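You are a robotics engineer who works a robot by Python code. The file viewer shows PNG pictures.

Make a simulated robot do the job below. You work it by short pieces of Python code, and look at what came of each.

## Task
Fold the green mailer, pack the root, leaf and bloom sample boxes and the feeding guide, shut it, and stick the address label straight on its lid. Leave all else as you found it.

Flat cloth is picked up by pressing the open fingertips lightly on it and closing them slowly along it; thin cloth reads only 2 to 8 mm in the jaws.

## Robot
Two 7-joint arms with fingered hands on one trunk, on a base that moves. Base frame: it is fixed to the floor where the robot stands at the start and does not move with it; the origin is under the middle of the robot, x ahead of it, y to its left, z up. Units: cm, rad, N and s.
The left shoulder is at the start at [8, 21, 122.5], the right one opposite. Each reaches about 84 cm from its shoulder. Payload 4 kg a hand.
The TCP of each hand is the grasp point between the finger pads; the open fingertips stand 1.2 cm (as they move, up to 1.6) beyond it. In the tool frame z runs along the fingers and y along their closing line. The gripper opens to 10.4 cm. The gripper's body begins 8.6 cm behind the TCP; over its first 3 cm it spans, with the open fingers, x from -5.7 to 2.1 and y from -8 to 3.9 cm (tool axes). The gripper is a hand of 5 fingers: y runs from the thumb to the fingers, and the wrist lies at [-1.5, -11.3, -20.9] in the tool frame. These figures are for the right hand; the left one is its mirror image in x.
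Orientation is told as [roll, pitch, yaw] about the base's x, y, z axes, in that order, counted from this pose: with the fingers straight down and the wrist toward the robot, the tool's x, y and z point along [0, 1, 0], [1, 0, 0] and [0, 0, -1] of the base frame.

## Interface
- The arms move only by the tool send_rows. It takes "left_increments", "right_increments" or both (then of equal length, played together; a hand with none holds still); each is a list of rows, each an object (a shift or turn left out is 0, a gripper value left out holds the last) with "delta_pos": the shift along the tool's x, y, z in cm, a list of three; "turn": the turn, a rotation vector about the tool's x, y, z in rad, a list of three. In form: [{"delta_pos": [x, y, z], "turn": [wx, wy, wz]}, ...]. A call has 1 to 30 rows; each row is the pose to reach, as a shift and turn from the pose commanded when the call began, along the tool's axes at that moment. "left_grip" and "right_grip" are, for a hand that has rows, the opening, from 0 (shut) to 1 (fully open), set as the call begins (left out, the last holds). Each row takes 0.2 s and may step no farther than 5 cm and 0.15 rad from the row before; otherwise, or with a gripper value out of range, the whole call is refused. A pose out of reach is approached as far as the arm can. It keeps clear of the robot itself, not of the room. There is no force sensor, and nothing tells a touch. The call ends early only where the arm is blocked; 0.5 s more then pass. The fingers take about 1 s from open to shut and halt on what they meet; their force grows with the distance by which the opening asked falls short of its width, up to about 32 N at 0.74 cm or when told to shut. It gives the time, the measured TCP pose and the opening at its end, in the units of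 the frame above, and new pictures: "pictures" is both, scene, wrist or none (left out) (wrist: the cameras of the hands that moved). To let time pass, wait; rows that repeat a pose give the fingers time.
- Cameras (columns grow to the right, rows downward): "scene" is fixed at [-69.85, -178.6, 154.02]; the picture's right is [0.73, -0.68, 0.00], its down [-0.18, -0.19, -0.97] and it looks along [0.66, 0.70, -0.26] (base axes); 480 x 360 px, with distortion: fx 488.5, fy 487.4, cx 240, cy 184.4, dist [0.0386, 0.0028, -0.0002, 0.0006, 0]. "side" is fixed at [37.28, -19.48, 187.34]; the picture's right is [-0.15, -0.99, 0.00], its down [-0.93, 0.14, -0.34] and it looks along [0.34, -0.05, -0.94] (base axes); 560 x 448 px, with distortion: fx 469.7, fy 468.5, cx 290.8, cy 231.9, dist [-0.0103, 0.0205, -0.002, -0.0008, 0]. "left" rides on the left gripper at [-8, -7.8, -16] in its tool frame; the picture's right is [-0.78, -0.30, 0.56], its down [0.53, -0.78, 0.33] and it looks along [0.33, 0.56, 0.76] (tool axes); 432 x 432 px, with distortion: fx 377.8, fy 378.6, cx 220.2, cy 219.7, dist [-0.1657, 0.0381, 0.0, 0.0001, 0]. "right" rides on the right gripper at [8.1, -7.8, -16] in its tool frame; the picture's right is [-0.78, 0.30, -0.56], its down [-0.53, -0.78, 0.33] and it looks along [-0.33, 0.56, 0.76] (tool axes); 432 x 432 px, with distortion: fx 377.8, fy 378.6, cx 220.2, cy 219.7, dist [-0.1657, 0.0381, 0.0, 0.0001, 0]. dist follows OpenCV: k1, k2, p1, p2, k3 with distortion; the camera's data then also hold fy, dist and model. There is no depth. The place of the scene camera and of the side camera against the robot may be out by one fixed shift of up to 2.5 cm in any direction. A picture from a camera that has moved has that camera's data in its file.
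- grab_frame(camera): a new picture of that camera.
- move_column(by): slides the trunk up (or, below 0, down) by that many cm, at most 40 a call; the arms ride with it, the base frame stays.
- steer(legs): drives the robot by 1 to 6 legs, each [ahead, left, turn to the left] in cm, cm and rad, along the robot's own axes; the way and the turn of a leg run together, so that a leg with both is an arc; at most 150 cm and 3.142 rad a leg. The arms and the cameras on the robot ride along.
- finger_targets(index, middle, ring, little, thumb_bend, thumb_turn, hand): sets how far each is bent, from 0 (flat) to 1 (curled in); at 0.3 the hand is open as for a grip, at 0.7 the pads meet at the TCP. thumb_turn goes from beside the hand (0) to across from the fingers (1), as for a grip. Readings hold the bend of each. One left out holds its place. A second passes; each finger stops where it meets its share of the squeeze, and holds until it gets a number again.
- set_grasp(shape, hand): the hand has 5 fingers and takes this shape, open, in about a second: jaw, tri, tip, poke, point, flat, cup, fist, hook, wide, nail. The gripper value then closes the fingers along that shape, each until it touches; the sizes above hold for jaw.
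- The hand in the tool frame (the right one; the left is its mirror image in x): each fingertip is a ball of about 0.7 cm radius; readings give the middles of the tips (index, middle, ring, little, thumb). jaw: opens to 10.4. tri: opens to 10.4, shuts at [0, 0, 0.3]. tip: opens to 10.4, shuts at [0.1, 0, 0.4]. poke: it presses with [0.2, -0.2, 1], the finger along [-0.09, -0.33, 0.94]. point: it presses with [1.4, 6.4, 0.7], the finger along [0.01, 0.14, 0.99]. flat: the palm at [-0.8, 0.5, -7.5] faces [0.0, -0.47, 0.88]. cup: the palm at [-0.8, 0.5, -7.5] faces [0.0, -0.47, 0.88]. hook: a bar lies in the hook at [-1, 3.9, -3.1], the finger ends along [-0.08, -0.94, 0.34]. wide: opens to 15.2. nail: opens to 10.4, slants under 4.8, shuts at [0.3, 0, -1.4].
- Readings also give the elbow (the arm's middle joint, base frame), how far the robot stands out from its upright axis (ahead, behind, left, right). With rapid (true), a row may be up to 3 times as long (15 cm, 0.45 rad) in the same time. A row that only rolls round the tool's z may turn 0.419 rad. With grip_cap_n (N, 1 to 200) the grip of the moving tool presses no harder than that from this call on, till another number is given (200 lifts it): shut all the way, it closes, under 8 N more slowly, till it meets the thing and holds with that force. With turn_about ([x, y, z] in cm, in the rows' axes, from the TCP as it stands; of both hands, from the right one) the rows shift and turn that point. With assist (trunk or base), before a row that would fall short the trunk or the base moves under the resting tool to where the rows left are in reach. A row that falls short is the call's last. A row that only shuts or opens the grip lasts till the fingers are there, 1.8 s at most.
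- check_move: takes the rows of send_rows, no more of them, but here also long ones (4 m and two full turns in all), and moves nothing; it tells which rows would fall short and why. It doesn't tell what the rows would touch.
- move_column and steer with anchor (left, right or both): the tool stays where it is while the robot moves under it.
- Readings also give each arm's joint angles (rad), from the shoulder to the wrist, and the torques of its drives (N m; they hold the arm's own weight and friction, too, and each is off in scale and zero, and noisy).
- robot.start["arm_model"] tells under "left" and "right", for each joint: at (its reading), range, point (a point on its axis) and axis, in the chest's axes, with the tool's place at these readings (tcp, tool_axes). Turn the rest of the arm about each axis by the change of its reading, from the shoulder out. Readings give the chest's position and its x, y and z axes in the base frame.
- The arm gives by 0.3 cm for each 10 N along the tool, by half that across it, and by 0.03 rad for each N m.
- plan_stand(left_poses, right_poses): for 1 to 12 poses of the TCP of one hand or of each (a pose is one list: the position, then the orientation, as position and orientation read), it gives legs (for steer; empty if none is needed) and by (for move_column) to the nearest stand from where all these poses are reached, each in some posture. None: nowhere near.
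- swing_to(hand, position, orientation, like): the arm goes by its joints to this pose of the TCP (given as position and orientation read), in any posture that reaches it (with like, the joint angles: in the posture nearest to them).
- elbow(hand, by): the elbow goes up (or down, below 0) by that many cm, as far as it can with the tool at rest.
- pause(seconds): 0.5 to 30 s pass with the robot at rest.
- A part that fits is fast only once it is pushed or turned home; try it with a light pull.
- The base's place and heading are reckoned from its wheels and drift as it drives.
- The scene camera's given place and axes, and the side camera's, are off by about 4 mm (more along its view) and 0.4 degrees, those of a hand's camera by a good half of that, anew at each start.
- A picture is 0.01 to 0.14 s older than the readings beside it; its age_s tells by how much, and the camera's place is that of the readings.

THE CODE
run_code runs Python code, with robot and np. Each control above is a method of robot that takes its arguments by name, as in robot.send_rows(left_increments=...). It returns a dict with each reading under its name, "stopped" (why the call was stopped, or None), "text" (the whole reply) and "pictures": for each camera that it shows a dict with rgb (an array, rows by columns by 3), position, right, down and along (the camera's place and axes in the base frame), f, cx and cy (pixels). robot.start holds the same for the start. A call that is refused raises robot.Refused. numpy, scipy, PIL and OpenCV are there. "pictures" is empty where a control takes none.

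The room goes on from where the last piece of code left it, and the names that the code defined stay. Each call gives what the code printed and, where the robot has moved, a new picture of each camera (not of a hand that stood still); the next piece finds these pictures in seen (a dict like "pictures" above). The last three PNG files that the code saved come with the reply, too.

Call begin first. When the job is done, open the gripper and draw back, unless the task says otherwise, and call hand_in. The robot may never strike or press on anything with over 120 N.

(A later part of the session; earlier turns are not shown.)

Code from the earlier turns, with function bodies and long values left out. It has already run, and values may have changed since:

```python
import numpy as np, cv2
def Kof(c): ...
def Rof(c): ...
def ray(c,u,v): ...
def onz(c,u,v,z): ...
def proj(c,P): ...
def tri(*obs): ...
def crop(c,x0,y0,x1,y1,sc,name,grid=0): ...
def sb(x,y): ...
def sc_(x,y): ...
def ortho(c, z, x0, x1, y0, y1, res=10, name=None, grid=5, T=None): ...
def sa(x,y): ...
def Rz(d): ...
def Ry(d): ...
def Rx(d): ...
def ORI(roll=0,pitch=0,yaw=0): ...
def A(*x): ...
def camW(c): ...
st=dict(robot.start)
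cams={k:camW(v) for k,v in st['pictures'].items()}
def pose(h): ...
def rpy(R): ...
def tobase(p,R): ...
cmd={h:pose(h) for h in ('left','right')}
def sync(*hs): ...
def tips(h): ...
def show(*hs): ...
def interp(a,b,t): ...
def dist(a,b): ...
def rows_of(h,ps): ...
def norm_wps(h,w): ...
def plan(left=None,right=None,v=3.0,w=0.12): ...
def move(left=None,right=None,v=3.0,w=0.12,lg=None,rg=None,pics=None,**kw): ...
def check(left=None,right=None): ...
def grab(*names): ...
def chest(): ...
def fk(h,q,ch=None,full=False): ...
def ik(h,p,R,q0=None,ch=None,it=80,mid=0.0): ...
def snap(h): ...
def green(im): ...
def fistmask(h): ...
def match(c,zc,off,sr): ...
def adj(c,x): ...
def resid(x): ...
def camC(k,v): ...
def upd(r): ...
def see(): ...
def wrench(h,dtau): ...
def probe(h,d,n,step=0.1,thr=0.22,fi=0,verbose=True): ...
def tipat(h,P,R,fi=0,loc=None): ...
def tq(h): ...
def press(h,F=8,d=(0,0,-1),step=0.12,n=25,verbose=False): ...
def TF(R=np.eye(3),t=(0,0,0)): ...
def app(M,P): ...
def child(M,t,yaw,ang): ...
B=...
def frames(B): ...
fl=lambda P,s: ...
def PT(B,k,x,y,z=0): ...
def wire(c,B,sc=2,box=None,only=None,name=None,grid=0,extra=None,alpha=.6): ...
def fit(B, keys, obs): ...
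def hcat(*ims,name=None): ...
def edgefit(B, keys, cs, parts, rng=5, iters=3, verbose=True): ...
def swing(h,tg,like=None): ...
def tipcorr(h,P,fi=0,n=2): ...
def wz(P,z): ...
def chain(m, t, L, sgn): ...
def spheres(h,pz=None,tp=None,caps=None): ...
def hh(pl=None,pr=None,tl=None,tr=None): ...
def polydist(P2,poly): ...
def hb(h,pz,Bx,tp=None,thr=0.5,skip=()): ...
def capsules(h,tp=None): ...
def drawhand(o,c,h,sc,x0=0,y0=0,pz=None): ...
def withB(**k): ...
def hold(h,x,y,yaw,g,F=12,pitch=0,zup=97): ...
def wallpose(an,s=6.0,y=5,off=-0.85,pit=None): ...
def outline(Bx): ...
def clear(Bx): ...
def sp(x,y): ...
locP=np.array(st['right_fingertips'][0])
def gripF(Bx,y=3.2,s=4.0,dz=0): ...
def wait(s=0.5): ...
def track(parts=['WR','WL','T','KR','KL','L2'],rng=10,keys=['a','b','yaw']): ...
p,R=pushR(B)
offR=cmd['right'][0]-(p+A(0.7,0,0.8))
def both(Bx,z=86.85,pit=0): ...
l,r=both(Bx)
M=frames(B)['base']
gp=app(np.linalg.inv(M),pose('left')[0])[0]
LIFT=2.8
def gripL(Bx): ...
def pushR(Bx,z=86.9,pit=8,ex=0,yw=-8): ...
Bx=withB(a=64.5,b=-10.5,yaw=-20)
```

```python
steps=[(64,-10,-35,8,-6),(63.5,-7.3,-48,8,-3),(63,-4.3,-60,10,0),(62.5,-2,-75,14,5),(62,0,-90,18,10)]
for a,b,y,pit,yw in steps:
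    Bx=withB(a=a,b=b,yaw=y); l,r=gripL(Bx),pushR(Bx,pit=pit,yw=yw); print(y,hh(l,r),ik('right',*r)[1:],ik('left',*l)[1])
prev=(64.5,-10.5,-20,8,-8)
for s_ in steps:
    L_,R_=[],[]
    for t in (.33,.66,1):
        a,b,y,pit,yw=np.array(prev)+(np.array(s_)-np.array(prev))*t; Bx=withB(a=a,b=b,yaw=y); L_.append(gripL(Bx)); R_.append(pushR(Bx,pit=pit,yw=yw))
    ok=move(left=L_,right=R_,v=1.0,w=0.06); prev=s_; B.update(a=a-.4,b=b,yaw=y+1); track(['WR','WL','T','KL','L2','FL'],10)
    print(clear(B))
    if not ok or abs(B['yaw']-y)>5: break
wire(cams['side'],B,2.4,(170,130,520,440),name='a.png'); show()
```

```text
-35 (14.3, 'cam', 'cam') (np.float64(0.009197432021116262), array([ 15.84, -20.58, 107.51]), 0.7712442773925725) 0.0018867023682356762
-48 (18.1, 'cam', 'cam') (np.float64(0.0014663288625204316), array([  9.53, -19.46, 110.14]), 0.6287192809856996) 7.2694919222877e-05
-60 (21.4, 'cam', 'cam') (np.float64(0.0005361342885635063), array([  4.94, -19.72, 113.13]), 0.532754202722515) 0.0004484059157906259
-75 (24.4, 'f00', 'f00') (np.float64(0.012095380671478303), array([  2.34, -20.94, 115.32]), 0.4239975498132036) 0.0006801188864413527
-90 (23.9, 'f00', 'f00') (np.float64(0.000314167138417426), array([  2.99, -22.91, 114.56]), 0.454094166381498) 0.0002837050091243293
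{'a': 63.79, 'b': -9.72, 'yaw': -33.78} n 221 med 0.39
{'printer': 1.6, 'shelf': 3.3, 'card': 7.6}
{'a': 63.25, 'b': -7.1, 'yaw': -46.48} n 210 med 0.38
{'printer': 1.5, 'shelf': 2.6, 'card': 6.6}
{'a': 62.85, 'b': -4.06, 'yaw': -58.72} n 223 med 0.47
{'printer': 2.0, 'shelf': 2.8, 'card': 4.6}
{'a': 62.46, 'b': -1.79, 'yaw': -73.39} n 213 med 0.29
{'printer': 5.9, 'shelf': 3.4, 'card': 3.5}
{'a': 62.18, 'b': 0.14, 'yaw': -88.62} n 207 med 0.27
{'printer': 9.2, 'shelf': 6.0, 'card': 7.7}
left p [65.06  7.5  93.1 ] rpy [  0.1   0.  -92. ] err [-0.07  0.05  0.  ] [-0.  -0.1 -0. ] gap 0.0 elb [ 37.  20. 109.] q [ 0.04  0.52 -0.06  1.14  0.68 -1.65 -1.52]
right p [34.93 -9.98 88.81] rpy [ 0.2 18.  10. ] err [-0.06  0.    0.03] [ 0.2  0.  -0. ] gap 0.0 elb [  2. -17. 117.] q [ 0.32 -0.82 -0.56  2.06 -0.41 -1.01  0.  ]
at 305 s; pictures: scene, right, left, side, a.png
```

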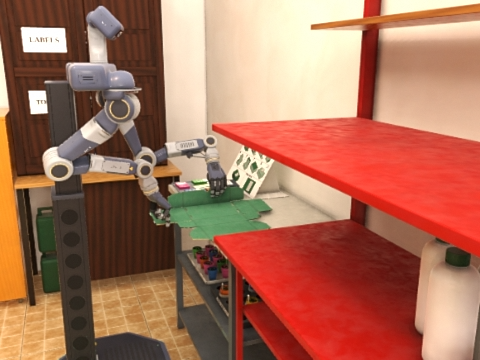

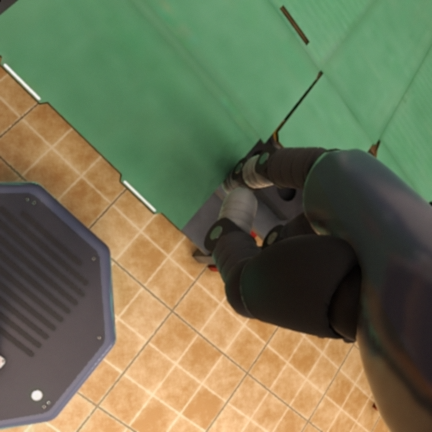

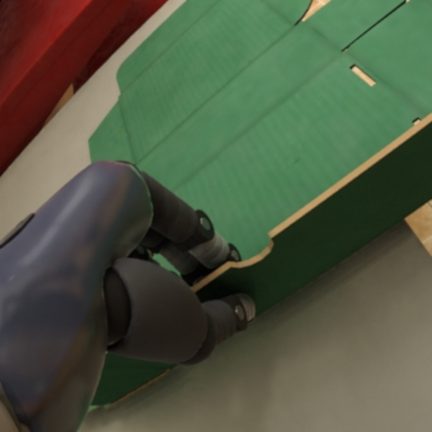

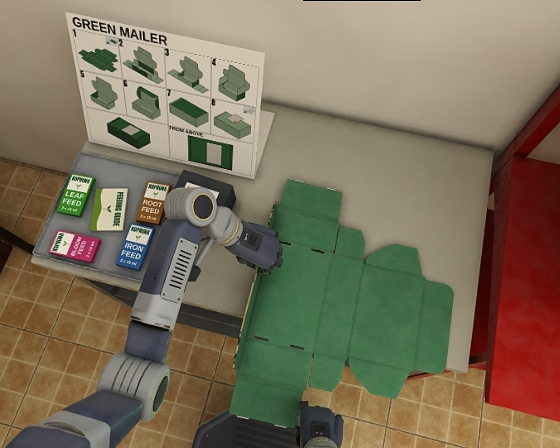

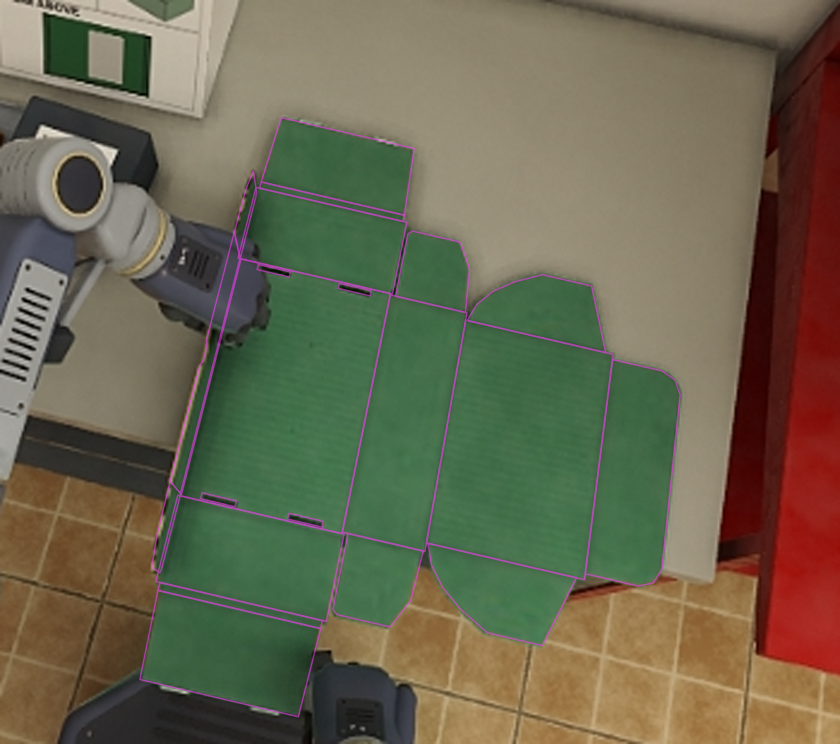

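```python
move(right=[cmd['right'][0]+A(0,-2.5,0),(A(40,-28,98),ORI(0,0,15))],v=2)
move(left=cmd['left'][0]+A(0,0,-LIFT),v=0.7); move(left=cmd['left'],lg=0.45); wait()
move(left=cmd['left'][0]+A(0,0,9),v=2)
B.update(z=86.3,pitch=0,roll=0); track(['WR','WL','T','KL','L2'],8)
upd(robot.finger_targets(index=0.0,hand='right')); print(st['right_fingertips'])
upd(robot.set_grasp(shape='flat',hand='left')); print(st['left_fingertips'])
locI=np.array(st['right_fingertips'][0]); locM=np.array(st['left_fingertips'][1])
def flathold(x,y,yaw,pit,z): 
    P=PT(B,'base',x,y);P[2]=z; return tipat('left',P,ORI(0,pit,B['yaw']+yaw),loc=locM)
def kpose(an,s=5.8,y=-9.0,off=-0.85,dp=0):
    P=PT(withB(K=an),'K',s,y,off); t=np.clip(an/130,0,1); return tipat('right',P,ORI(0,-36+26*t+dp,B['yaw']+90+22),loc=locI)
for pit in (15,22,30):
    hp=flathold(1.5,-2.5,8,pit,87.1); print(pit,hb('left',hp,withB(K=128)),ik('left',*hp)[1:])
hp=flathold(1.5,-2.5,8,22,87.1)
for an in (0,20,45,70,90,110,130): print(an,hb('right',kpose(an),withB(K=an)),hh(hp,kpose(an)),ik('right',*kpose(an))[1:])
```

```text
{'a': 62.27, 'b': -0.37, 'yaw': -87.64} n 202 med 0.26
[[1.24, 9.6, -2.28], [-1.04, -0.76, -5.73], [-2.52, -0.93, -6.31], [-3.69, -1.03, -6.76], [1.85, 3.03, -2.71]]
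[[-1.09, 9.44, -2.21], [1.1, 9.89, -1.13], [3.17, 9.41, -2.03], [5.42, 7.22, -3.21], [-4.65, 5.3, -4.66]]
15 {'base:f12': -0.0, 'F:t0': 0.1, 'F:t1': 0.5, 'T:brk': 0.4, 'T:wrist': 0.1, 'T:flange': -1.1} (np.float64(0.0031957331451674302), array([ 28.39,  19.08, 106.72]), 0.4805592084812642)
22 {'base:f12': -0.0, 'D:flange': 0.1, 'D:palm': -0.7, 'D:f00': 0.1, 'D:f01': 0.2, 'T:brk': -0.9, 'T:wrist': 0.3, 'T:flange': -2.9, 'T:palm': -0.6} (np.float64(0.005376045206883527), array([ 29.96,  18.86, 107.  ]), 0.41121136579959816)
30 {'base:f12': -0.0, 'K:f01': 0.1, 'D:flange': 0.1, 'D:palm': -2.0, 'D:f00': -0.6, 'D:f01': -0.5, 'D:f10': 0.4, 'D:f20': 0.1, 'D:f21': 0.2, 'D:f30': 0.3, 'D:f31': 0.4, 'D:t0': -0.7, 'T:flange': -1.3, 'T:palm': -1.2} (np.float64(0.00012857674252990219), array([ 32.07,  18.33, 107.52]), 0.3254944365136023)
0 {'K:f01': -0.9, 'K:f02': -0.8, 'KR:f00': -0.1, 'KR:f01': -0.8, 'KR:f02': -0.7, 'D:f01': -0.1, 'D:f02': -0.0, 'WR:palm': -0.9, 'WR:f00': -0.1, 'WR:f01': -0.2, 'WR:f02': 0.0} (10.8, 'f02', 'f02') (np.float64(0.006925684908632025), array([  9.87, -20.9 , 109.8 ]), 0.4954832314740032)
20 {'K:f01': -0.7, 'K:f02': -0.6, 'KR:f00': 0.2, 'KR:f01': -0.7, 'KR:f02': -0.5, 'D:f01': -0.3, 'D:f02': -0.2, 'WR:f00': -0.4, 'WR:f01': -0.5, 'WR:f02': -0.2} (10.5, 'f02', 'f02') (np.float64(0.0002812498843822544), array([  7.28, -22.  , 111.22]), 0.6435041860560172)
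45 {'K:f01': -0.4, 'K:f02': -0.3, 'KR:f01': -0.3, 'KR:f02': -0.2, 'D:f01': -0.2, 'D:f02': -0.1, 'WR:f00': -0.0, 'WR:f01': -0.3, 'WR:f02': -0.2} (9.5, 'f01', 'f02') (np.float64(0.0008316651533530947), array([  4.93, -25.06, 112.97]), 0.5439777016415919)
70 {'K:f01': 0.2, 'K:f02': 0.0, 'KR:f01': 0.3, 'KR:f02': 0.4, 'D:f01': 0.2, 'D:f02': 0.2, 'WR:f01': 0.2, 'WR:f02': 0.3} (7.9, 'f01', 'f02') (np.float64(0.00964168945671219), array([  7.19, -36.01, 114.88]), 0.44809273178329534)
90 {'K:f02': 0.0} (6.3, 'f01', 'f02') (np.float64(0.002625950948258729), array([  3.86, -27.03, 114.13]), 0.4851663287072028)
110 {'K:f02': 0.0} (4.8, 'f01', 'f02') (np.float64(0.010098708003062914), array([  3.65, -23.33, 113.96]), 0.4928076790846252)
130 {'K:f02': 0.0} (3.2, 't2', 'f02') (np.float64(0.015583300389332297), array([  4.08, -21.25, 113.65]), 0.5068261471224567)
at 315 s; pictures: scene, right, left, side
```

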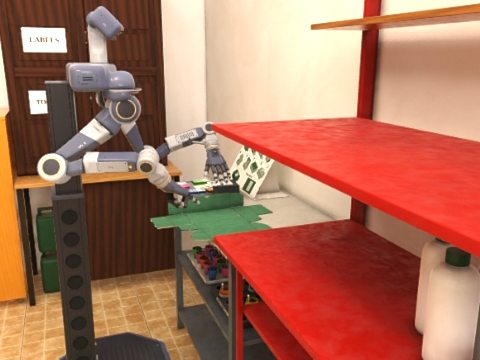

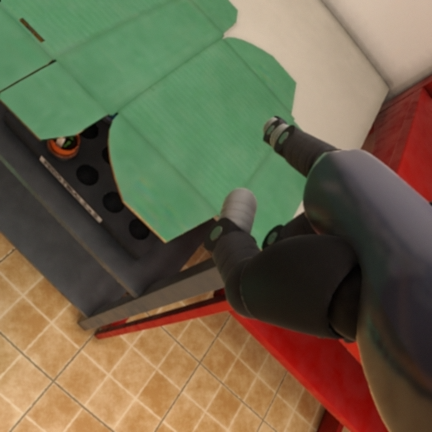

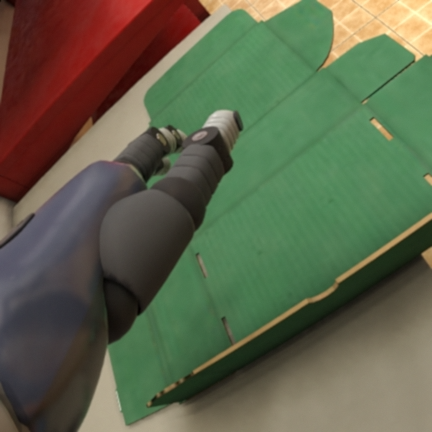

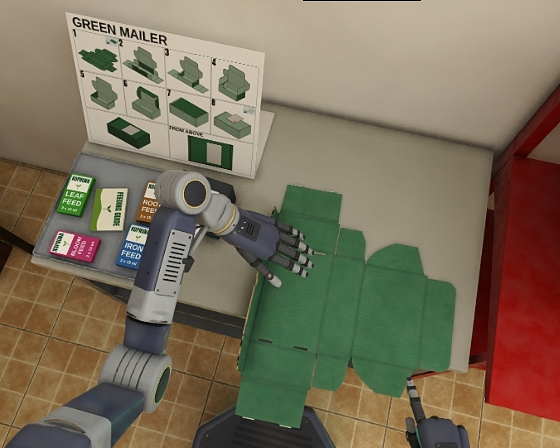

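```python
upd(robot.finger_targets(index=0.24,middle=0.2,ring=0.24,little=0.25,hand='left')); print(st['left_fingertips'])
locM=np.array(st['left_fingertips'][1])
for x,pit in ((1.5,0),(1.5,6),(0.5,6),(0.5,10)):
    hp=flathold(x,-3,5,pit,86.7); print(x,pit,hb('left',hp,withB(K=128)),ik('left',*hp)[1:])
hp=flathold(1.0,-3,5,7,87.7)
move(left=[(hp[0]+A(0,0,9),hp[1]),hp],v=2); tauL=press('left',12,step=0.15)
def kpose(an,s=5.8,y=-9.0,off=-0.85,dp=0):
    P=PT(withB(K=an),'K',s,y,off); t=np.clip(an/130,0,1); return tipat('right',P,ORI(0,-42+32*t+dp,B['yaw']+90+22),loc=locI)
p,R=kpose(0,off=-1.6)
pre=p+A(-10,-4,0)
wp=[(pre+A(0,-3,10),ORI(0,-25,22)),(pre,R),(p,R)]
print(check(right=wp)); print([hb('right',w,B) for w in wp])
```

```text
[[-0.7, 6.84, -0.24], [1.16, 8.2, -0.06], [2.93, 7.0, -0.51], [4.9, 6.58, -2.62], [-4.08, 5.72, -4.73]]
1.5 0 {'base:f02': -0.2, 'base:f12': -0.4, 'base:f22': 0.0, 'F:t0': -0.4, 'table:f12': -0.1} (np.float64(0.004845907379165727), array([ 27.17,  19.08, 106.55]), 0.5723821574740553)
1.5 6 {'base:f02': -0.1, 'base:f12': -0.4, 'base:f22': 0.2, 'table:f12': -0.1} (np.float64(0.002621172777422853), array([ 27.79,  19.05, 106.63]), 0.5429728153675457)
0.5 6 {'base:f02': -0.1, 'base:f12': -0.4, 'base:f22': 0.2, 'F:t0': -0.3, 'F:t1': 0.3, 'table:f12': -0.1} (np.float64(0.0025002615556408794), array([ 27.64,  19.13, 106.61]), 0.5269366455327)
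0.5 10 {'base:f02': -0.0, 'base:f12': -0.4, 'base:f22': 0.2, 'F:t0': 0.2, 'T:flange': -0.0, 'table:f12': -0.1} (np.float64(0.0021591584340776853), array([ 28.18,  19.1 , 106.68]), 0.5033774173410916)
left pressed [-1.1  1.7 12. ] steps 10 tips z [86.98 86.85 87.27 89.19 91.75] cmd [57.12  6.44 87.04]
every row is in reach
right fingertips at the last pose, as now bent (base frame): [[44.4, -33.4, 84.6], [34.6, -35.8, 80.2], [34.0, -37.3, 80.4], [33.8, -38.5, 80.7], [39.4, -32.8, 80.5]]
[{}, {}, {'K:f01': -0.0, 'K:f02': 0.1, 'KR:f00': 0.4, 'KR:f01': 0.0, 'KR:f02': 0.1, 'D:f01': 0.3, 'D:f02': 0.4, 'WR:f00': 0.3, 'WR:f01': 0.3, 'WR:f02': 0.4}]
at 326 s; pictures: scene, left, side
```

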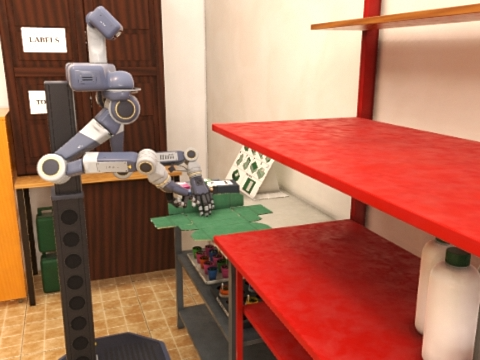

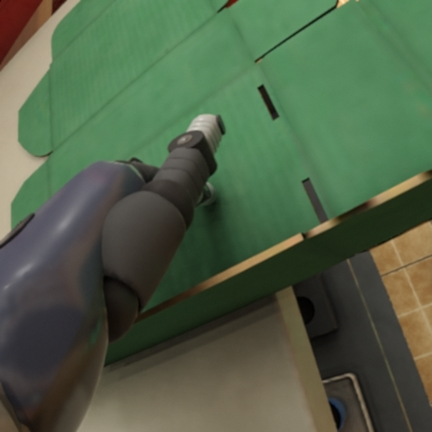

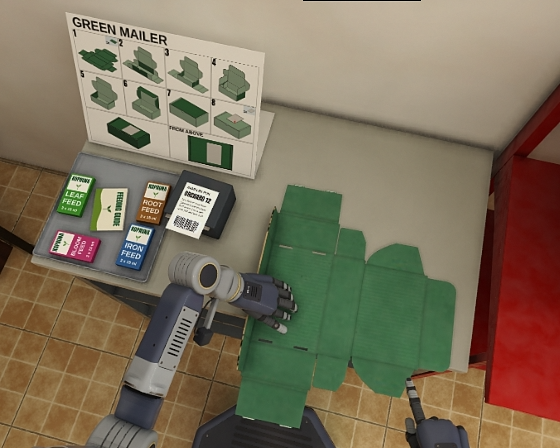

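```python
p,R=kpose(0,y=-9.4,off=-1.7); pre=p+A(-11,-4,0)
ok=move(right=[(pre+A(0,-3,10),ORI(0,-25,22)),(pre,R)],v=2.5)
ok=ok and move(right=(p,R),v=1.2,pics='wrist'); i0=cams['right']; print(tips('right')[0]); show('right')
if ok: move(right=[kpose(an,y=-9.4+2.0*np.clip((an-15)/40,0,1)) for an in range(0,61,10)],v=0.7,w=0.05,pics='wrist')
grab('side','left'); B['K']=55
track(['L2','L','FL','F'],6); edgefit(B,['K'],[cams['side']],['WR','WL','T'],14,4)
hcat(wire(cams['side'],B,2,(190,150,480,440)),wire(cams['left'],B,1.3),wire(cams['right'],B,1.3),name='a.png'); show()
```

```text
[ 53.43 -13.46  84.51]
right p [ 48.88 -16.84  76.27] rpy [ -0.2 -41.7  24.6] err [ 0.01  0.11 -0.06] [-0.2  0.2  0.2] gap 5.03 elb [ 13. -20. 108.] q [ 0.24 -0.32  0.13  0.89  2.17 -1.04 -2.65]
{'a': 62.69, 'b': -0.61, 'yaw': -85.87} n 98 med 0.25
{'K': 53.19} n 122 med 0.26
left p [57.22  6.32 87.61] rpy [  0.5   5.2 -82. ] err [ 0.1  -0.12  0.57] [-1.8 -0.8  0.6] gap 4.27 elb [ 28.  19. 107.] q [-0.    0.18 -0.1   1.42  0.56 -1.46 -1.35]
right p [ 48.85 -15.69  84.1 ] rpy [  0.2 -26.6  23.6] err [-0.17 -0.19 -0.2 ] [-0.1  0.7 -0.7] gap 4.62 elb [  6. -24. 112.] q [-0.08 -0.59  0.08  1.57  1.82 -0.4  -1.98]
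at 334 s; pictures: scene, right, side, a.png
```

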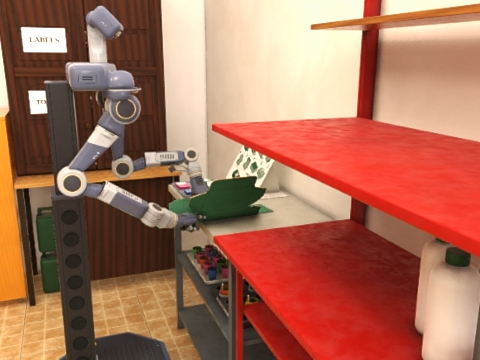

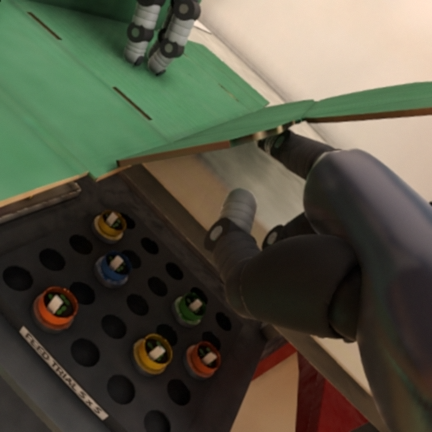

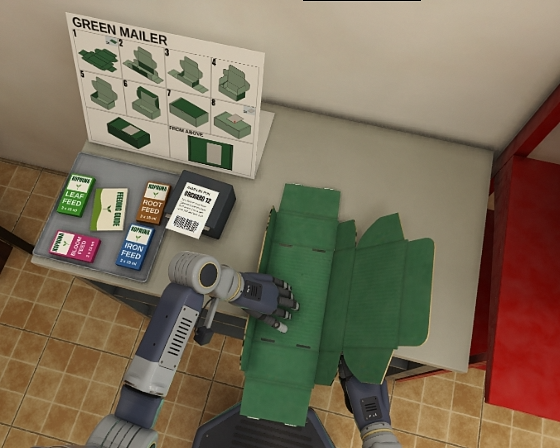

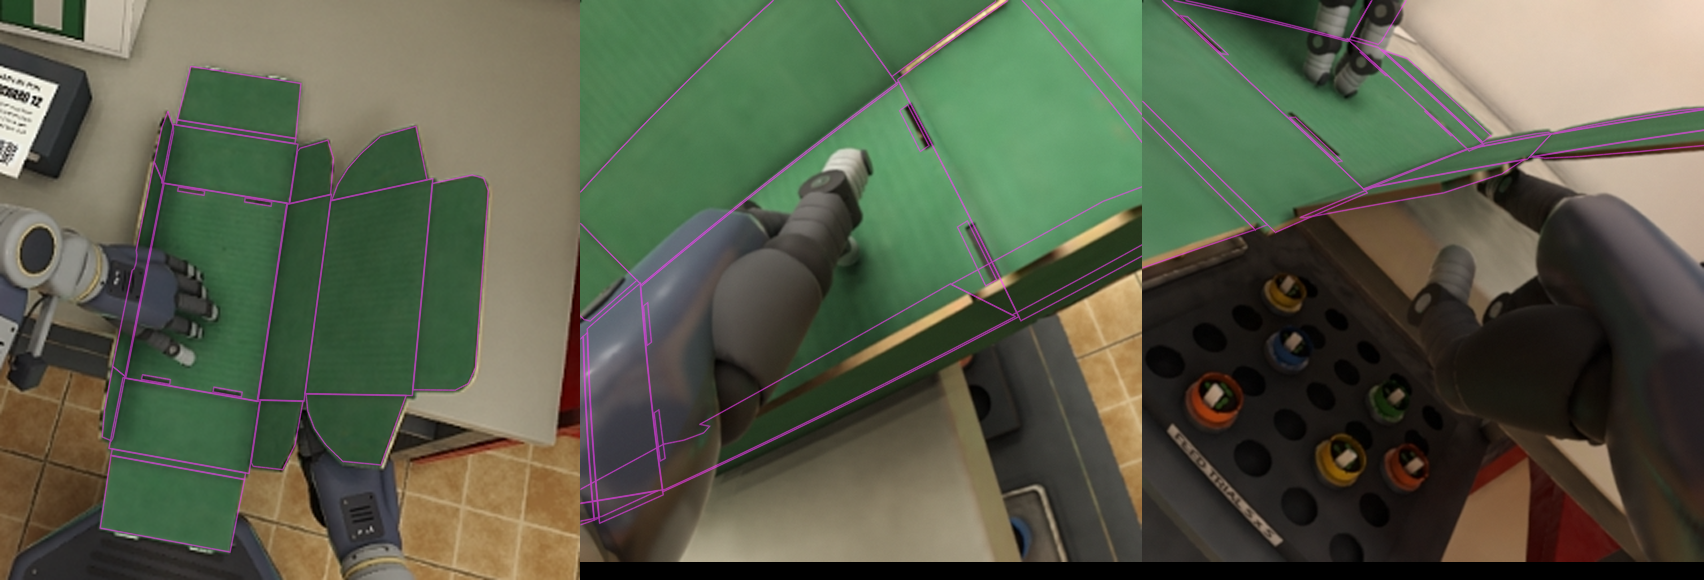

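```python
for an in (60,80,100,120,132): print(an,hb('right',kpose(an,y=-5.5),withB(K=an)),hh(pose('left'),kpose(an,y=-5.5)),ik('right',*kpose(an,y=-5.5))[1:])
move(right=[kpose(60,y=-5.5)]+[kpose(an,y=-5.5) for an in range(70,111,10)],v=0.7,w=0.05,pics='wrist')
grab('side','left'); B['K']=104
track(['L2','L','R2'],6); edgefit(B,['K'],[cams['side']],['WR','WL','T'],14,4)
hcat(wire(cams['side'],B,2,(190,150,480,440)),wire(cams['left'],B,1.3),wire(cams['right'],B,1.3),name='a.png'); show()
```

```text
60 {'K:f01': 0.3, 'K:f02': 0.4, 'D:f01': 0.4} (8.9, 'f11', 'f02') (np.float64(0.0037539564408170544), array([  7.83, -25.82, 110.95]), 0.6621797538586748)
80 {'K:f02': 0.3} (7.3, 'f11', 'f02') (np.float64(0.008215902144901076), array([  7.6 , -28.79, 111.57]), 0.6238844708544454)
100 {'K:f02': -0.0} (5.6, 'f11', 'f02') (np.float64(0.0004390604107980519), array([  7.  , -23.52, 111.34]), 0.6387017337886834)
120 {'K:f02': -0.3} (3.9, 'f11', 'f02') (np.float64(9.75674371969483e-05), array([  7.34, -19.64, 111.36]), 0.6348634490250241)
132 {'K:f02': -0.4} (2.8, 'f01', 'f02') (np.float64(0.0010684681866507029), array([  7.72, -18.05, 111.4 ]), 0.6303707812937064)
{'a': 62.6, 'b': 0.04, 'yaw': -84.34} n 114 med 0.42
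{'K': 105.43} n 71 med 0.48
left p [57.15  6.36 87.35] rpy [  0.1   6.  -82.3] err [ 0.04 -0.08  0.31] [-1.  -0.2  0.4] gap 4.27 elb [ 28.  19. 106.] q [-0.01  0.19 -0.1   1.42  0.55 -1.47 -1.34]
right p [ 50.32 -12.01  87.15] rpy [  0.2 -14.8  25.4] err [-0.04 -0.26 -0.03] [ 0.2  0.2 -0.7] gap 5.06 elb [  7. -22. 111.] q [ 0.06 -0.52 -0.13  1.79  0.58 -0.49 -0.82]
at 338 s; pictures: scene, right, side, a.png
```

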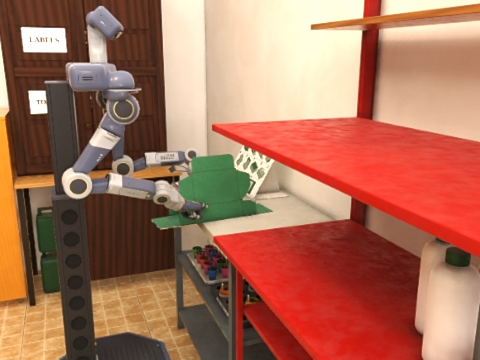

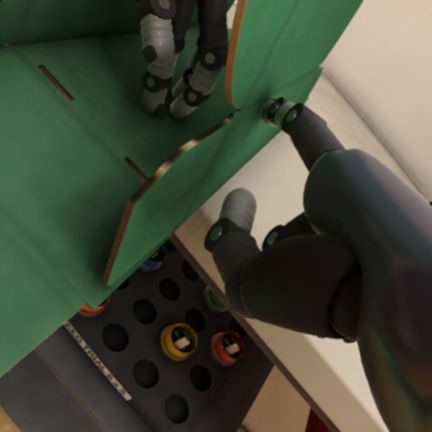

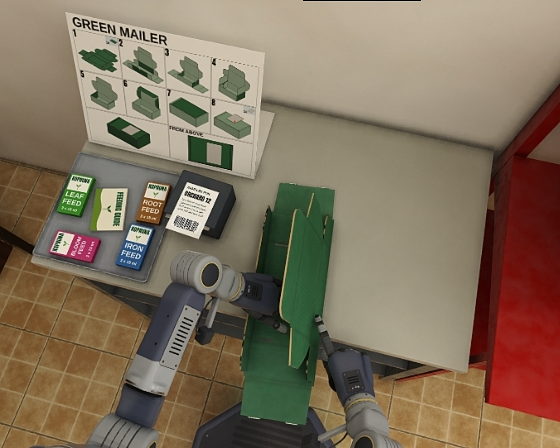

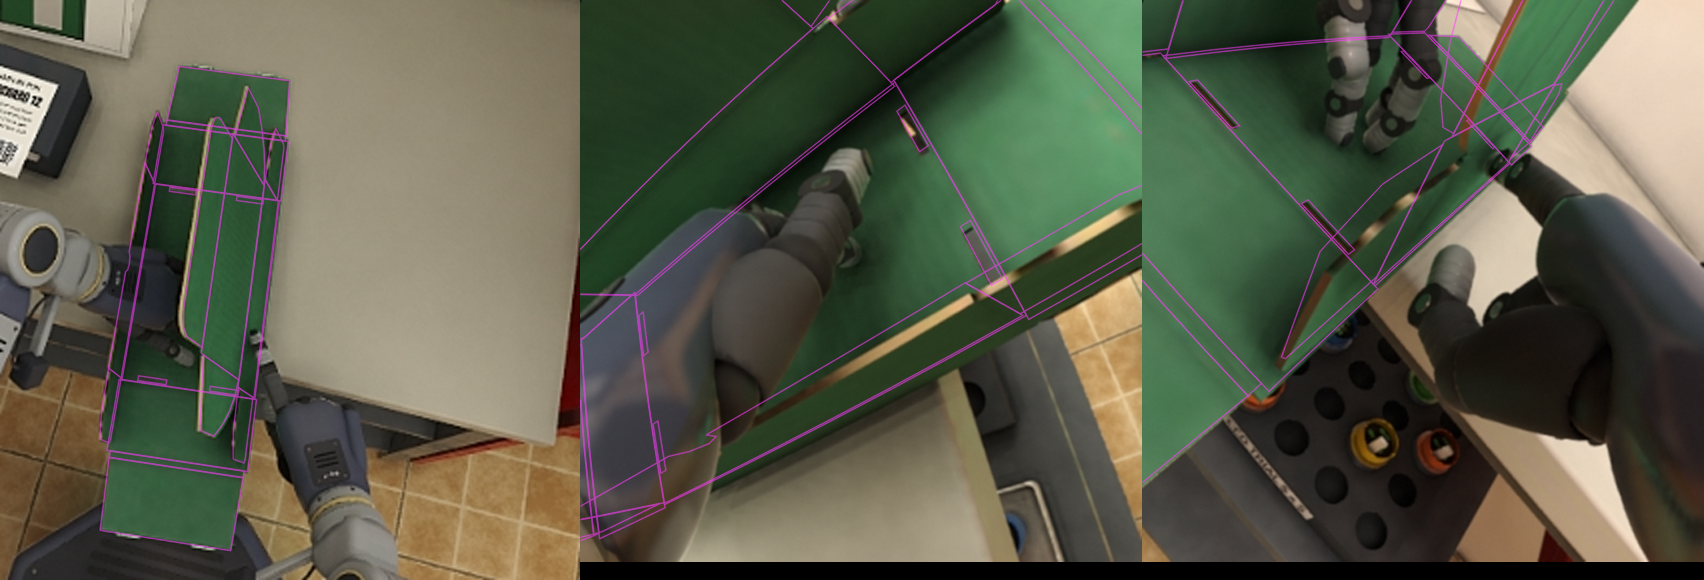

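```python
move(right=[kpose(an,y=-5.0) for an in (115,122,130)],v=0.6,w=0.05,pics='wrist'); grab('side'); i1=cams['right']; i2=cams['side']
B['K']=125; track(['L2','L','R2'],6); edgefit(B,['K'],[cams['side']],['WR','WL','T'],10,4); b1=dict(B)
wait(1)
move(right=[kpose(an,y=-5.5) for an in (120,105,90,75)]+[kpose(70,y=-9,off=-2.5)],v=0.8,w=0.06,pics='wrist'); wait(1)
grab('side','right'); B['K']=88
track(['L2','L','R2'],6); edgefit(B,['K'],[cams['side']],['WR','WL','T'],14,4)
hcat(wire(i2,b1,1.7,(190,150,400,440)),wire(i1,b1,1.15),wire(cams['side'],B,1.7,(190,150,400,440)),wire(cams['right'],B,1.15),name='a.png'); show()
```

```text
{'a': 62.59, 'b': 0.08, 'yaw': -84.31} n 119 med 0.50
{'K': 127.07} n 32 med 0.23
{'a': 62.32, 'b': 0.34, 'yaw': -84.44} n 103 med 0.46
{'K': 82.12} n 76 med 0.87
left p [57.23  6.43 87.45] rpy [  0.1   6.1 -82.1] err [ 0.11 -0.01  0.41] [-0.8 -0.2  0.5] gap 4.22 elb [ 27.  19. 107.] q [-0.01  0.19 -0.1   1.41  0.54 -1.47 -1.34]
right p [ 48.41 -16.82  84.57] rpy [  0.2 -24.8  27.6] err [-0.06 -0.05 -0.06] [ 0.1  0.1 -0. ] gap 5.05 elb [  6. -27. 113.] q [-0.25 -0.6   0.21  1.61  1.71 -0.42 -1.82]
at 346 s; pictures: scene, right, side, a.png
```

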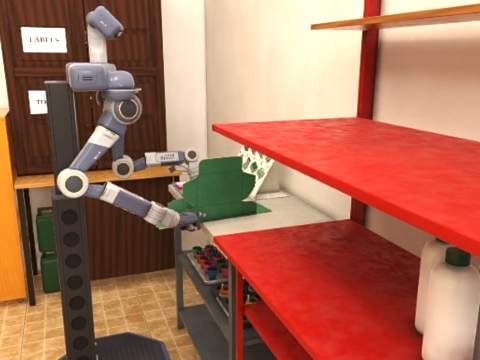

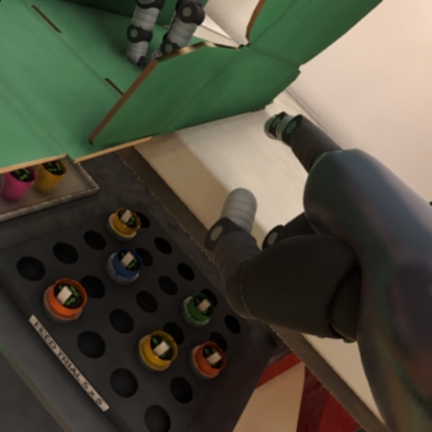

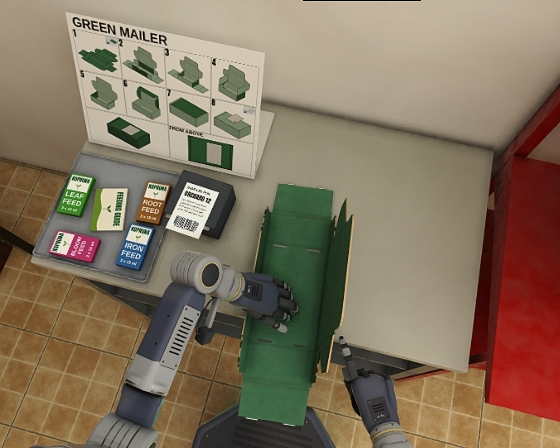

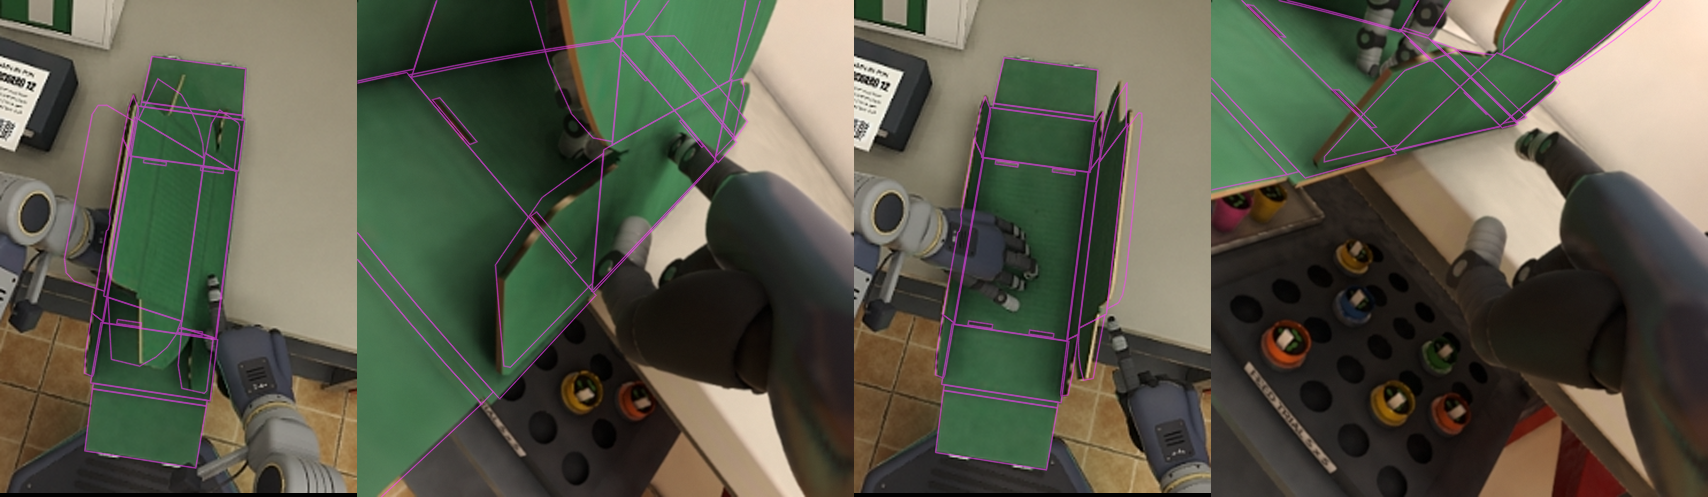

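```python
move(right=[kpose(an,y=-5.5) for an in (75,90,105,120,128,135)],v=0.8,w=0.06,pics='wrist'); wait(1); i1=cams['right']
move(right=[kpose(an,y=-5.5) for an in (120,105,90,75)]+[kpose(70,y=-13,off=-4.5)],v=0.8,w=0.06,pics='wrist'); wait(1)
grab('side','right'); B['K']=88
track(['L2','L','R2'],6); edgefit(B,['K'],[cams['side']],['T'],5,4)
hcat(wire(cams['side'],B,3,(230,170,390,440)),wire(cams['right'],B,1.9),name='a.png'); show()
```

```text
{'a': 62.32, 'b': 0.32, 'yaw': -84.48} n 111 med 0.34
{'K': 88.0} n 1 med 0.00
left p [56.96  6.34 87.38] rpy [  0.3   6.2 -82.6] err [-0.16 -0.1   0.34] [-0.8 -0.4 -0. ] gap 3.81 elb [ 28.  19. 107.] q [-0.01  0.18 -0.1   1.42  0.54 -1.46 -1.35]
right p [ 44.4  -18.82  83.89] rpy [ -0.1 -24.9  27.5] err [ 0.03 -0.08 -0.05] [-0.  -0.1 -0.1] gap 5.04 elb [  3. -27. 115.] q [-0.22 -0.7   0.23  1.6   1.93 -0.5  -2.05]
at 355 s; pictures: scene, right, left, side, a.png
```

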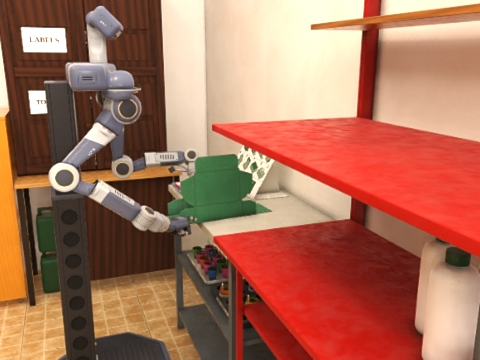

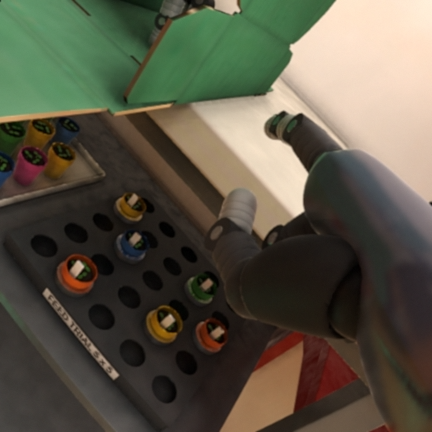

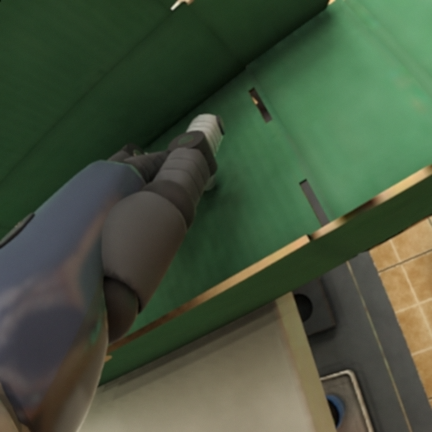

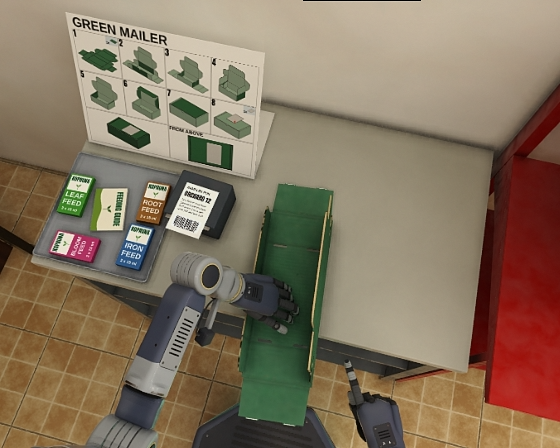

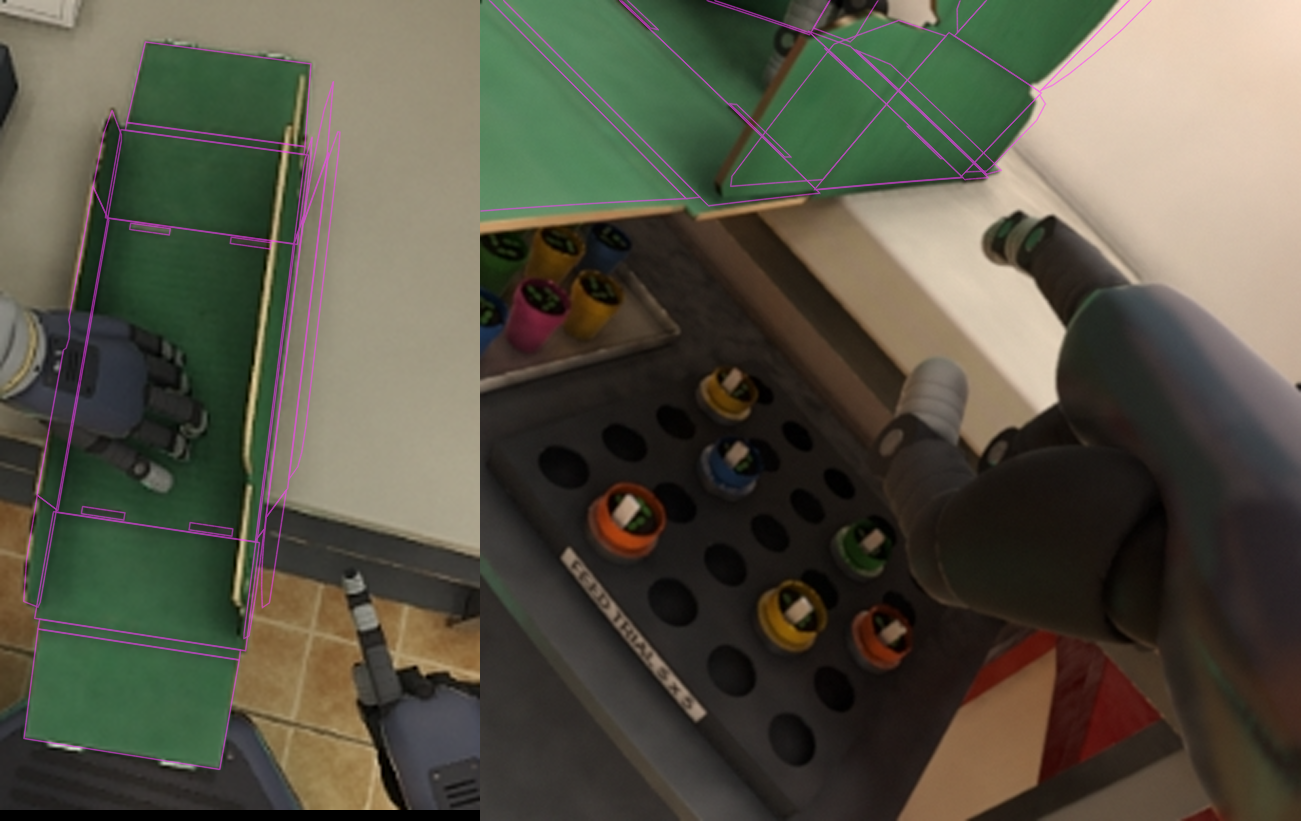

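```python
def kraft(im):
    f=im.astype(np.float32); return np.clip((f[...,0]-f[...,2]*1.15-8)/40,0,1)*np.clip((f[...,0]-f[...,1]*0.9)/10,0,1)
def scan(key,rng,c,panel,pts,Bx=None,z=0):
    # angle at which a free edge of the model lies best on the brown board edge
    Bx=Bx or B;k=cv2.GaussianBlur(kraft(c['rgb']),(0,0),0.7);pts=np.array(pts,float)
    P=np.concatenate([np.linspace(pts[i],pts[i+1],25) for i in range(len(pts)-1)]);P=np.c_[P,np.full(len(P),z)];sc=[]
    for v in rng:
        uv=proj(c,app(frames(dict(Bx,**{key:v}))[panel],P)).astype(np.float32);sc.append(cv2.remap(k,uv[None,:,0],uv[None,:,1],cv2.INTER_LINEAR).mean())
    sc=np.array(sc);w=np.clip(sc-0.7*sc.max(),0,None);return round(float((w*rng).sum()/(w.sum()+1e-9)),1),round(float(sc.max()),2)
def lidK(): return scan('K',np.arange(40,130,.25),cams['side'],'T',[(6.5,-7.5),(6.5,7.5)])
print(lidK()); B['K']=lidK()[0]
def kin(an,s=6.0,y=-9.2,off=0.9):
    P=PT(withB(K=an),'K',s,y,off); return tipat('right',P,ORI(0,-12,B['yaw']+90-18-(93-an)*0.3),loc=locI)
wp=[(kin(93,y=-22,off=-5)[0],kin(93)[1]),kin(93,y=-21,off=4),kin(93,off=1.8)]
for w_ in wp: print(hb('right',w_,B),hh(pose('left'),w_),ik('right',*w_)[1:])
for an in (90,70,50): print(an,hb('right',kin(an),withB(K=an)),hh(pose('left'),kin(an)),ik('right',*kin(an))[1:])
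print(check(right=wp+[kin(70),kin(50)]))
```

```text
(94.3, 0.54)
{} (16.5, 't2', 'f02') (np.float64(3.146453754612495), array([ -2.15, -11.1 , 125.96]), 0.0)
{} (11.4, 't2', 'f02') (np.float64(5.250659060851505), array([ -0.49,  -8.12, 125.88]), 0.0)
{'KR:f20': 0.5} (3.7, 't2', 'f02') (np.float64(0.0001783779992539811), array([  3.68, -15.73, 114.95]), 0.4211018682436172)
90 {'K:f01': 0.4, 'K:f02': 0.1, 'KR:f01': 0.5, 'KR:f10': 0.3, 'KR:f20': 0.3, 'D:f01': 0.4, 'D:f02': 0.4, 'WR:f01': 0.3, 'WR:f02': 0.4} (4.9, 't2', 'f02') (np.float64(0.0001461320606537636), array([  3.65, -16.34, 114.78]), 0.43045792232015845)
70 {'K:f02': 0.1} (6.5, 't2', 't2') (np.float64(0.0004813707455254079), array([  3.45, -11.67, 117.01]), 0.3283121056469276)
50 {'K:f02': 0.1, 'KR:f10': 0.4} (7.3, 't2', 't2') (np.float64(0.0006083999645277831), array([  4.66,  -7.38, 118.88]), 0.2503116743533552)
right hand would fall short: row 1, 2, 3, 4, 5 (row 1: the arm would meet the robot's body; short by 5.5 cm and 0.279 rad; another posture of the arm reaches the last pose; with assist the robot looks for a place from which the rows are in reach)
right fingertips at the last pose, as now bent (base frame): [[45.8, -30.8, 91.5], [37.0, -24.2, 92.5], [35.6, -24.9, 93.0], [34.6, -25.7, 93.4], [42.0, -25.6, 90.3]]
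at 355 s; pictures: scene, side
```

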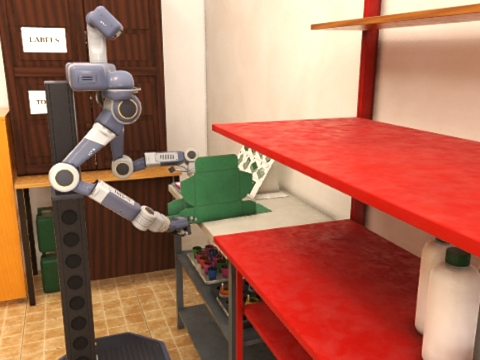

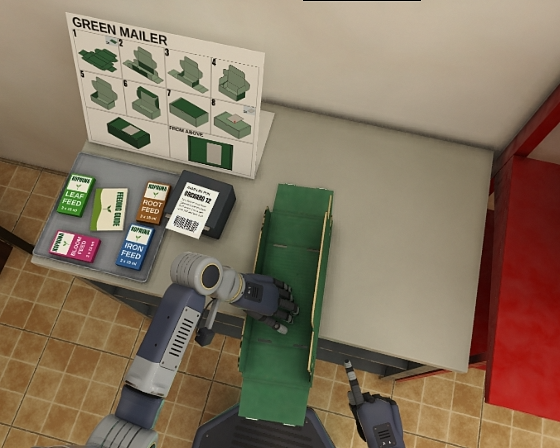

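```python
def lidback(dl,s=4.3,off=0.9,y=-3,pit=28):
    Bx=withB(K=B['K']-dl,D=B['D']-0.72*min(dl,38),T=B['T']-0.17*min(dl,38)); P=PT(Bx,'T',s,y,off)
    return tipat('right',P,ORI(0,pit,25),loc=locI),Bx
for dl in (0,15,30,42):
    w_,Bx=lidback(dl); print(dl,w_[0],hb('right',w_,Bx),hh(pose('left'),w_),ik('right',*w_,q0=[.4,.3,-.4,1.8,.2,-1.5,0])[1:])
w0,_=lidback(0,off=2.0)
wp=[(A(44,-26,100),ORI(0,-5,25)),(A(50,-22,118),ORI(0,20,25)),(w0[0]+A(0,0,5),w0[1]),w0]
print(check(right=wp))
```

```text
0 [ 51.48  -9.36 113.81] {'T:f01': -0.3, 'T:f02': -0.2} (14.0, 'flange', 'f02') (np.float64(0.0027538976666562766), array([ 46.28, -35.58, 121.55]), 0.004886032866218137)
15 [ 52.46 -19.44 112.86] {'T:f02': 0.1} (21.4, 'palm', 'f02') (np.float64(0.0005472459702520187), array([ 39.71, -41.88, 119.67]), 0.0015910488038048953)
30 [ 53.3  -28.19 107.83] {'T:f02': 0.1} (24.8, 'f10', 'f02') (np.float64(0.0041195779361325015), array([ 32.22, -40.85, 113.92]), 0.00872528745972212)
42 [ 53.74 -32.76 102.38] {'T:f02': 0.1} (26.7, 'f10', 'f02') (np.float64(0.0048808763439487654), array([ 30.16, -31.3 , 108.36]), 0.0)
right hand would fall short: row 2, 3, 4 (row 2: joint 1, 2 at its end (1 is at the shoulder); short by 4.5 cm and 0.105 rad; another posture of the arm reaches the last pose; with assist the robot looks for a place from which the rows are in reach)
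right fingertips at the last pose, as now bent (base frame): [[53.8, -25.9, 111.4], [46.3, -28.4, 119.1], [46.4, -29.9, 119.7], [46.6, -31.1, 120.1], [48.1, -25.5, 114.6]]
at 355 s; pictures: scene, side
```

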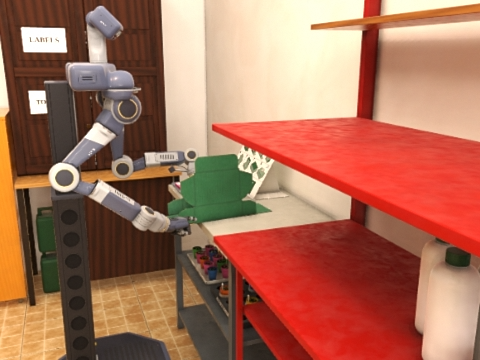

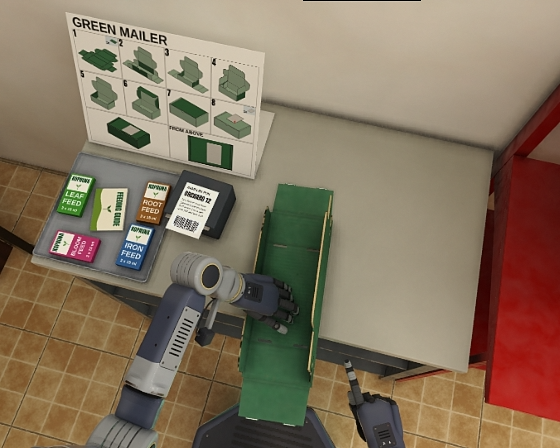

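```python
move(right=(A(44,-26,98),ORI(0,-10,22)))
upd(robot.set_grasp(shape='point',hand='right')); locP=np.array(st['right_fingertips'][0])
def lidback(dl,s=3.6,off=0.9,y=-7.3,pit=-8):
    Bx=withB(K=B['K']-dl,D=B['D']-0.7*min(dl,38),T=B['T']-0.15*min(dl,38)); P=PT(Bx,'T',s,y,off)
    return tipat('right',P,ORI(0,pit+dl*0.2,10),loc=locP),Bx
for dl in (0,15,30,42):
    w_,Bx=lidback(dl); print(dl,w_[0],hb('right',w_,Bx),hh(pose('left'),w_),ik('right',*w_,q0=[.4,.3,-.4,1.8,.2,-1.5,0])[1:])
w0,_=lidback(0,off=2.0)
wp=[(A(46,-22,115),ORI(0,-12,15)),(w0[0]+A(0,0,5),w0[1]),w0]
print(check(right=wp+[lidback(20)[0],lidback(42)[0]])); show('right')
```

```text
0 [ 49.66  -7.12 109.88] {'T:f01': -0.4, 'T:f02': -0.2} (14.1, 'flange', 'f02') (np.float64(0.00022689581394609972), array([ 21.24, -24.42, 106.49]), 0.19767658441075042)
15 [ 50.56 -16.76 109.34] {'T:f02': 0.1} (20.8, 'palm', 'f02') (np.float64(0.001897389740080689), array([ 17.73, -21.96, 106.94]), 0.11039133114033106)
30 [ 51.35 -25.2  104.97] {'T:f02': 0.1} (24.3, 'f10', 'f02') (np.float64(0.00024846531459887973), array([ 17.79, -19.55, 107.12]), 0.2528848678388158)
42 [ 51.78 -29.68 100.08] {'T:f02': 0.1} (26.2, 'f10', 'f02') (np.float64(0.00032182299868094223), array([ 18.43, -19.05, 107.07]), 0.4315744393054364)
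right hand would fall short: row 1, 2, 3, 4 (row 1: the arm would meet the robot's body; short by 7.7 cm and 0.052 rad; another posture of the arm reaches the last pose; with assist the robot looks for a place from which the rows are in reach)
right fingertips at the last pose, as now bent (base frame): [[42.7, -47.4, 100.0], [35.5, -48.2, 105.8], [34.8, -49.6, 106.4], [34.6, -50.8, 106.8], [39.8, -46.3, 102.8]]
right p [ 44.08 -25.91  98.02] rpy [ 0.1 -9.9 21.8] err [0.08 0.09 0.02] [ 0.1  0.1 -0.1] gap 0.0 elb [  1. -32. 119.] q [-0.43 -0.89  0.61  2.22  0.95 -0.73 -0.69]
at 359 s; pictures: scene, right, side
```

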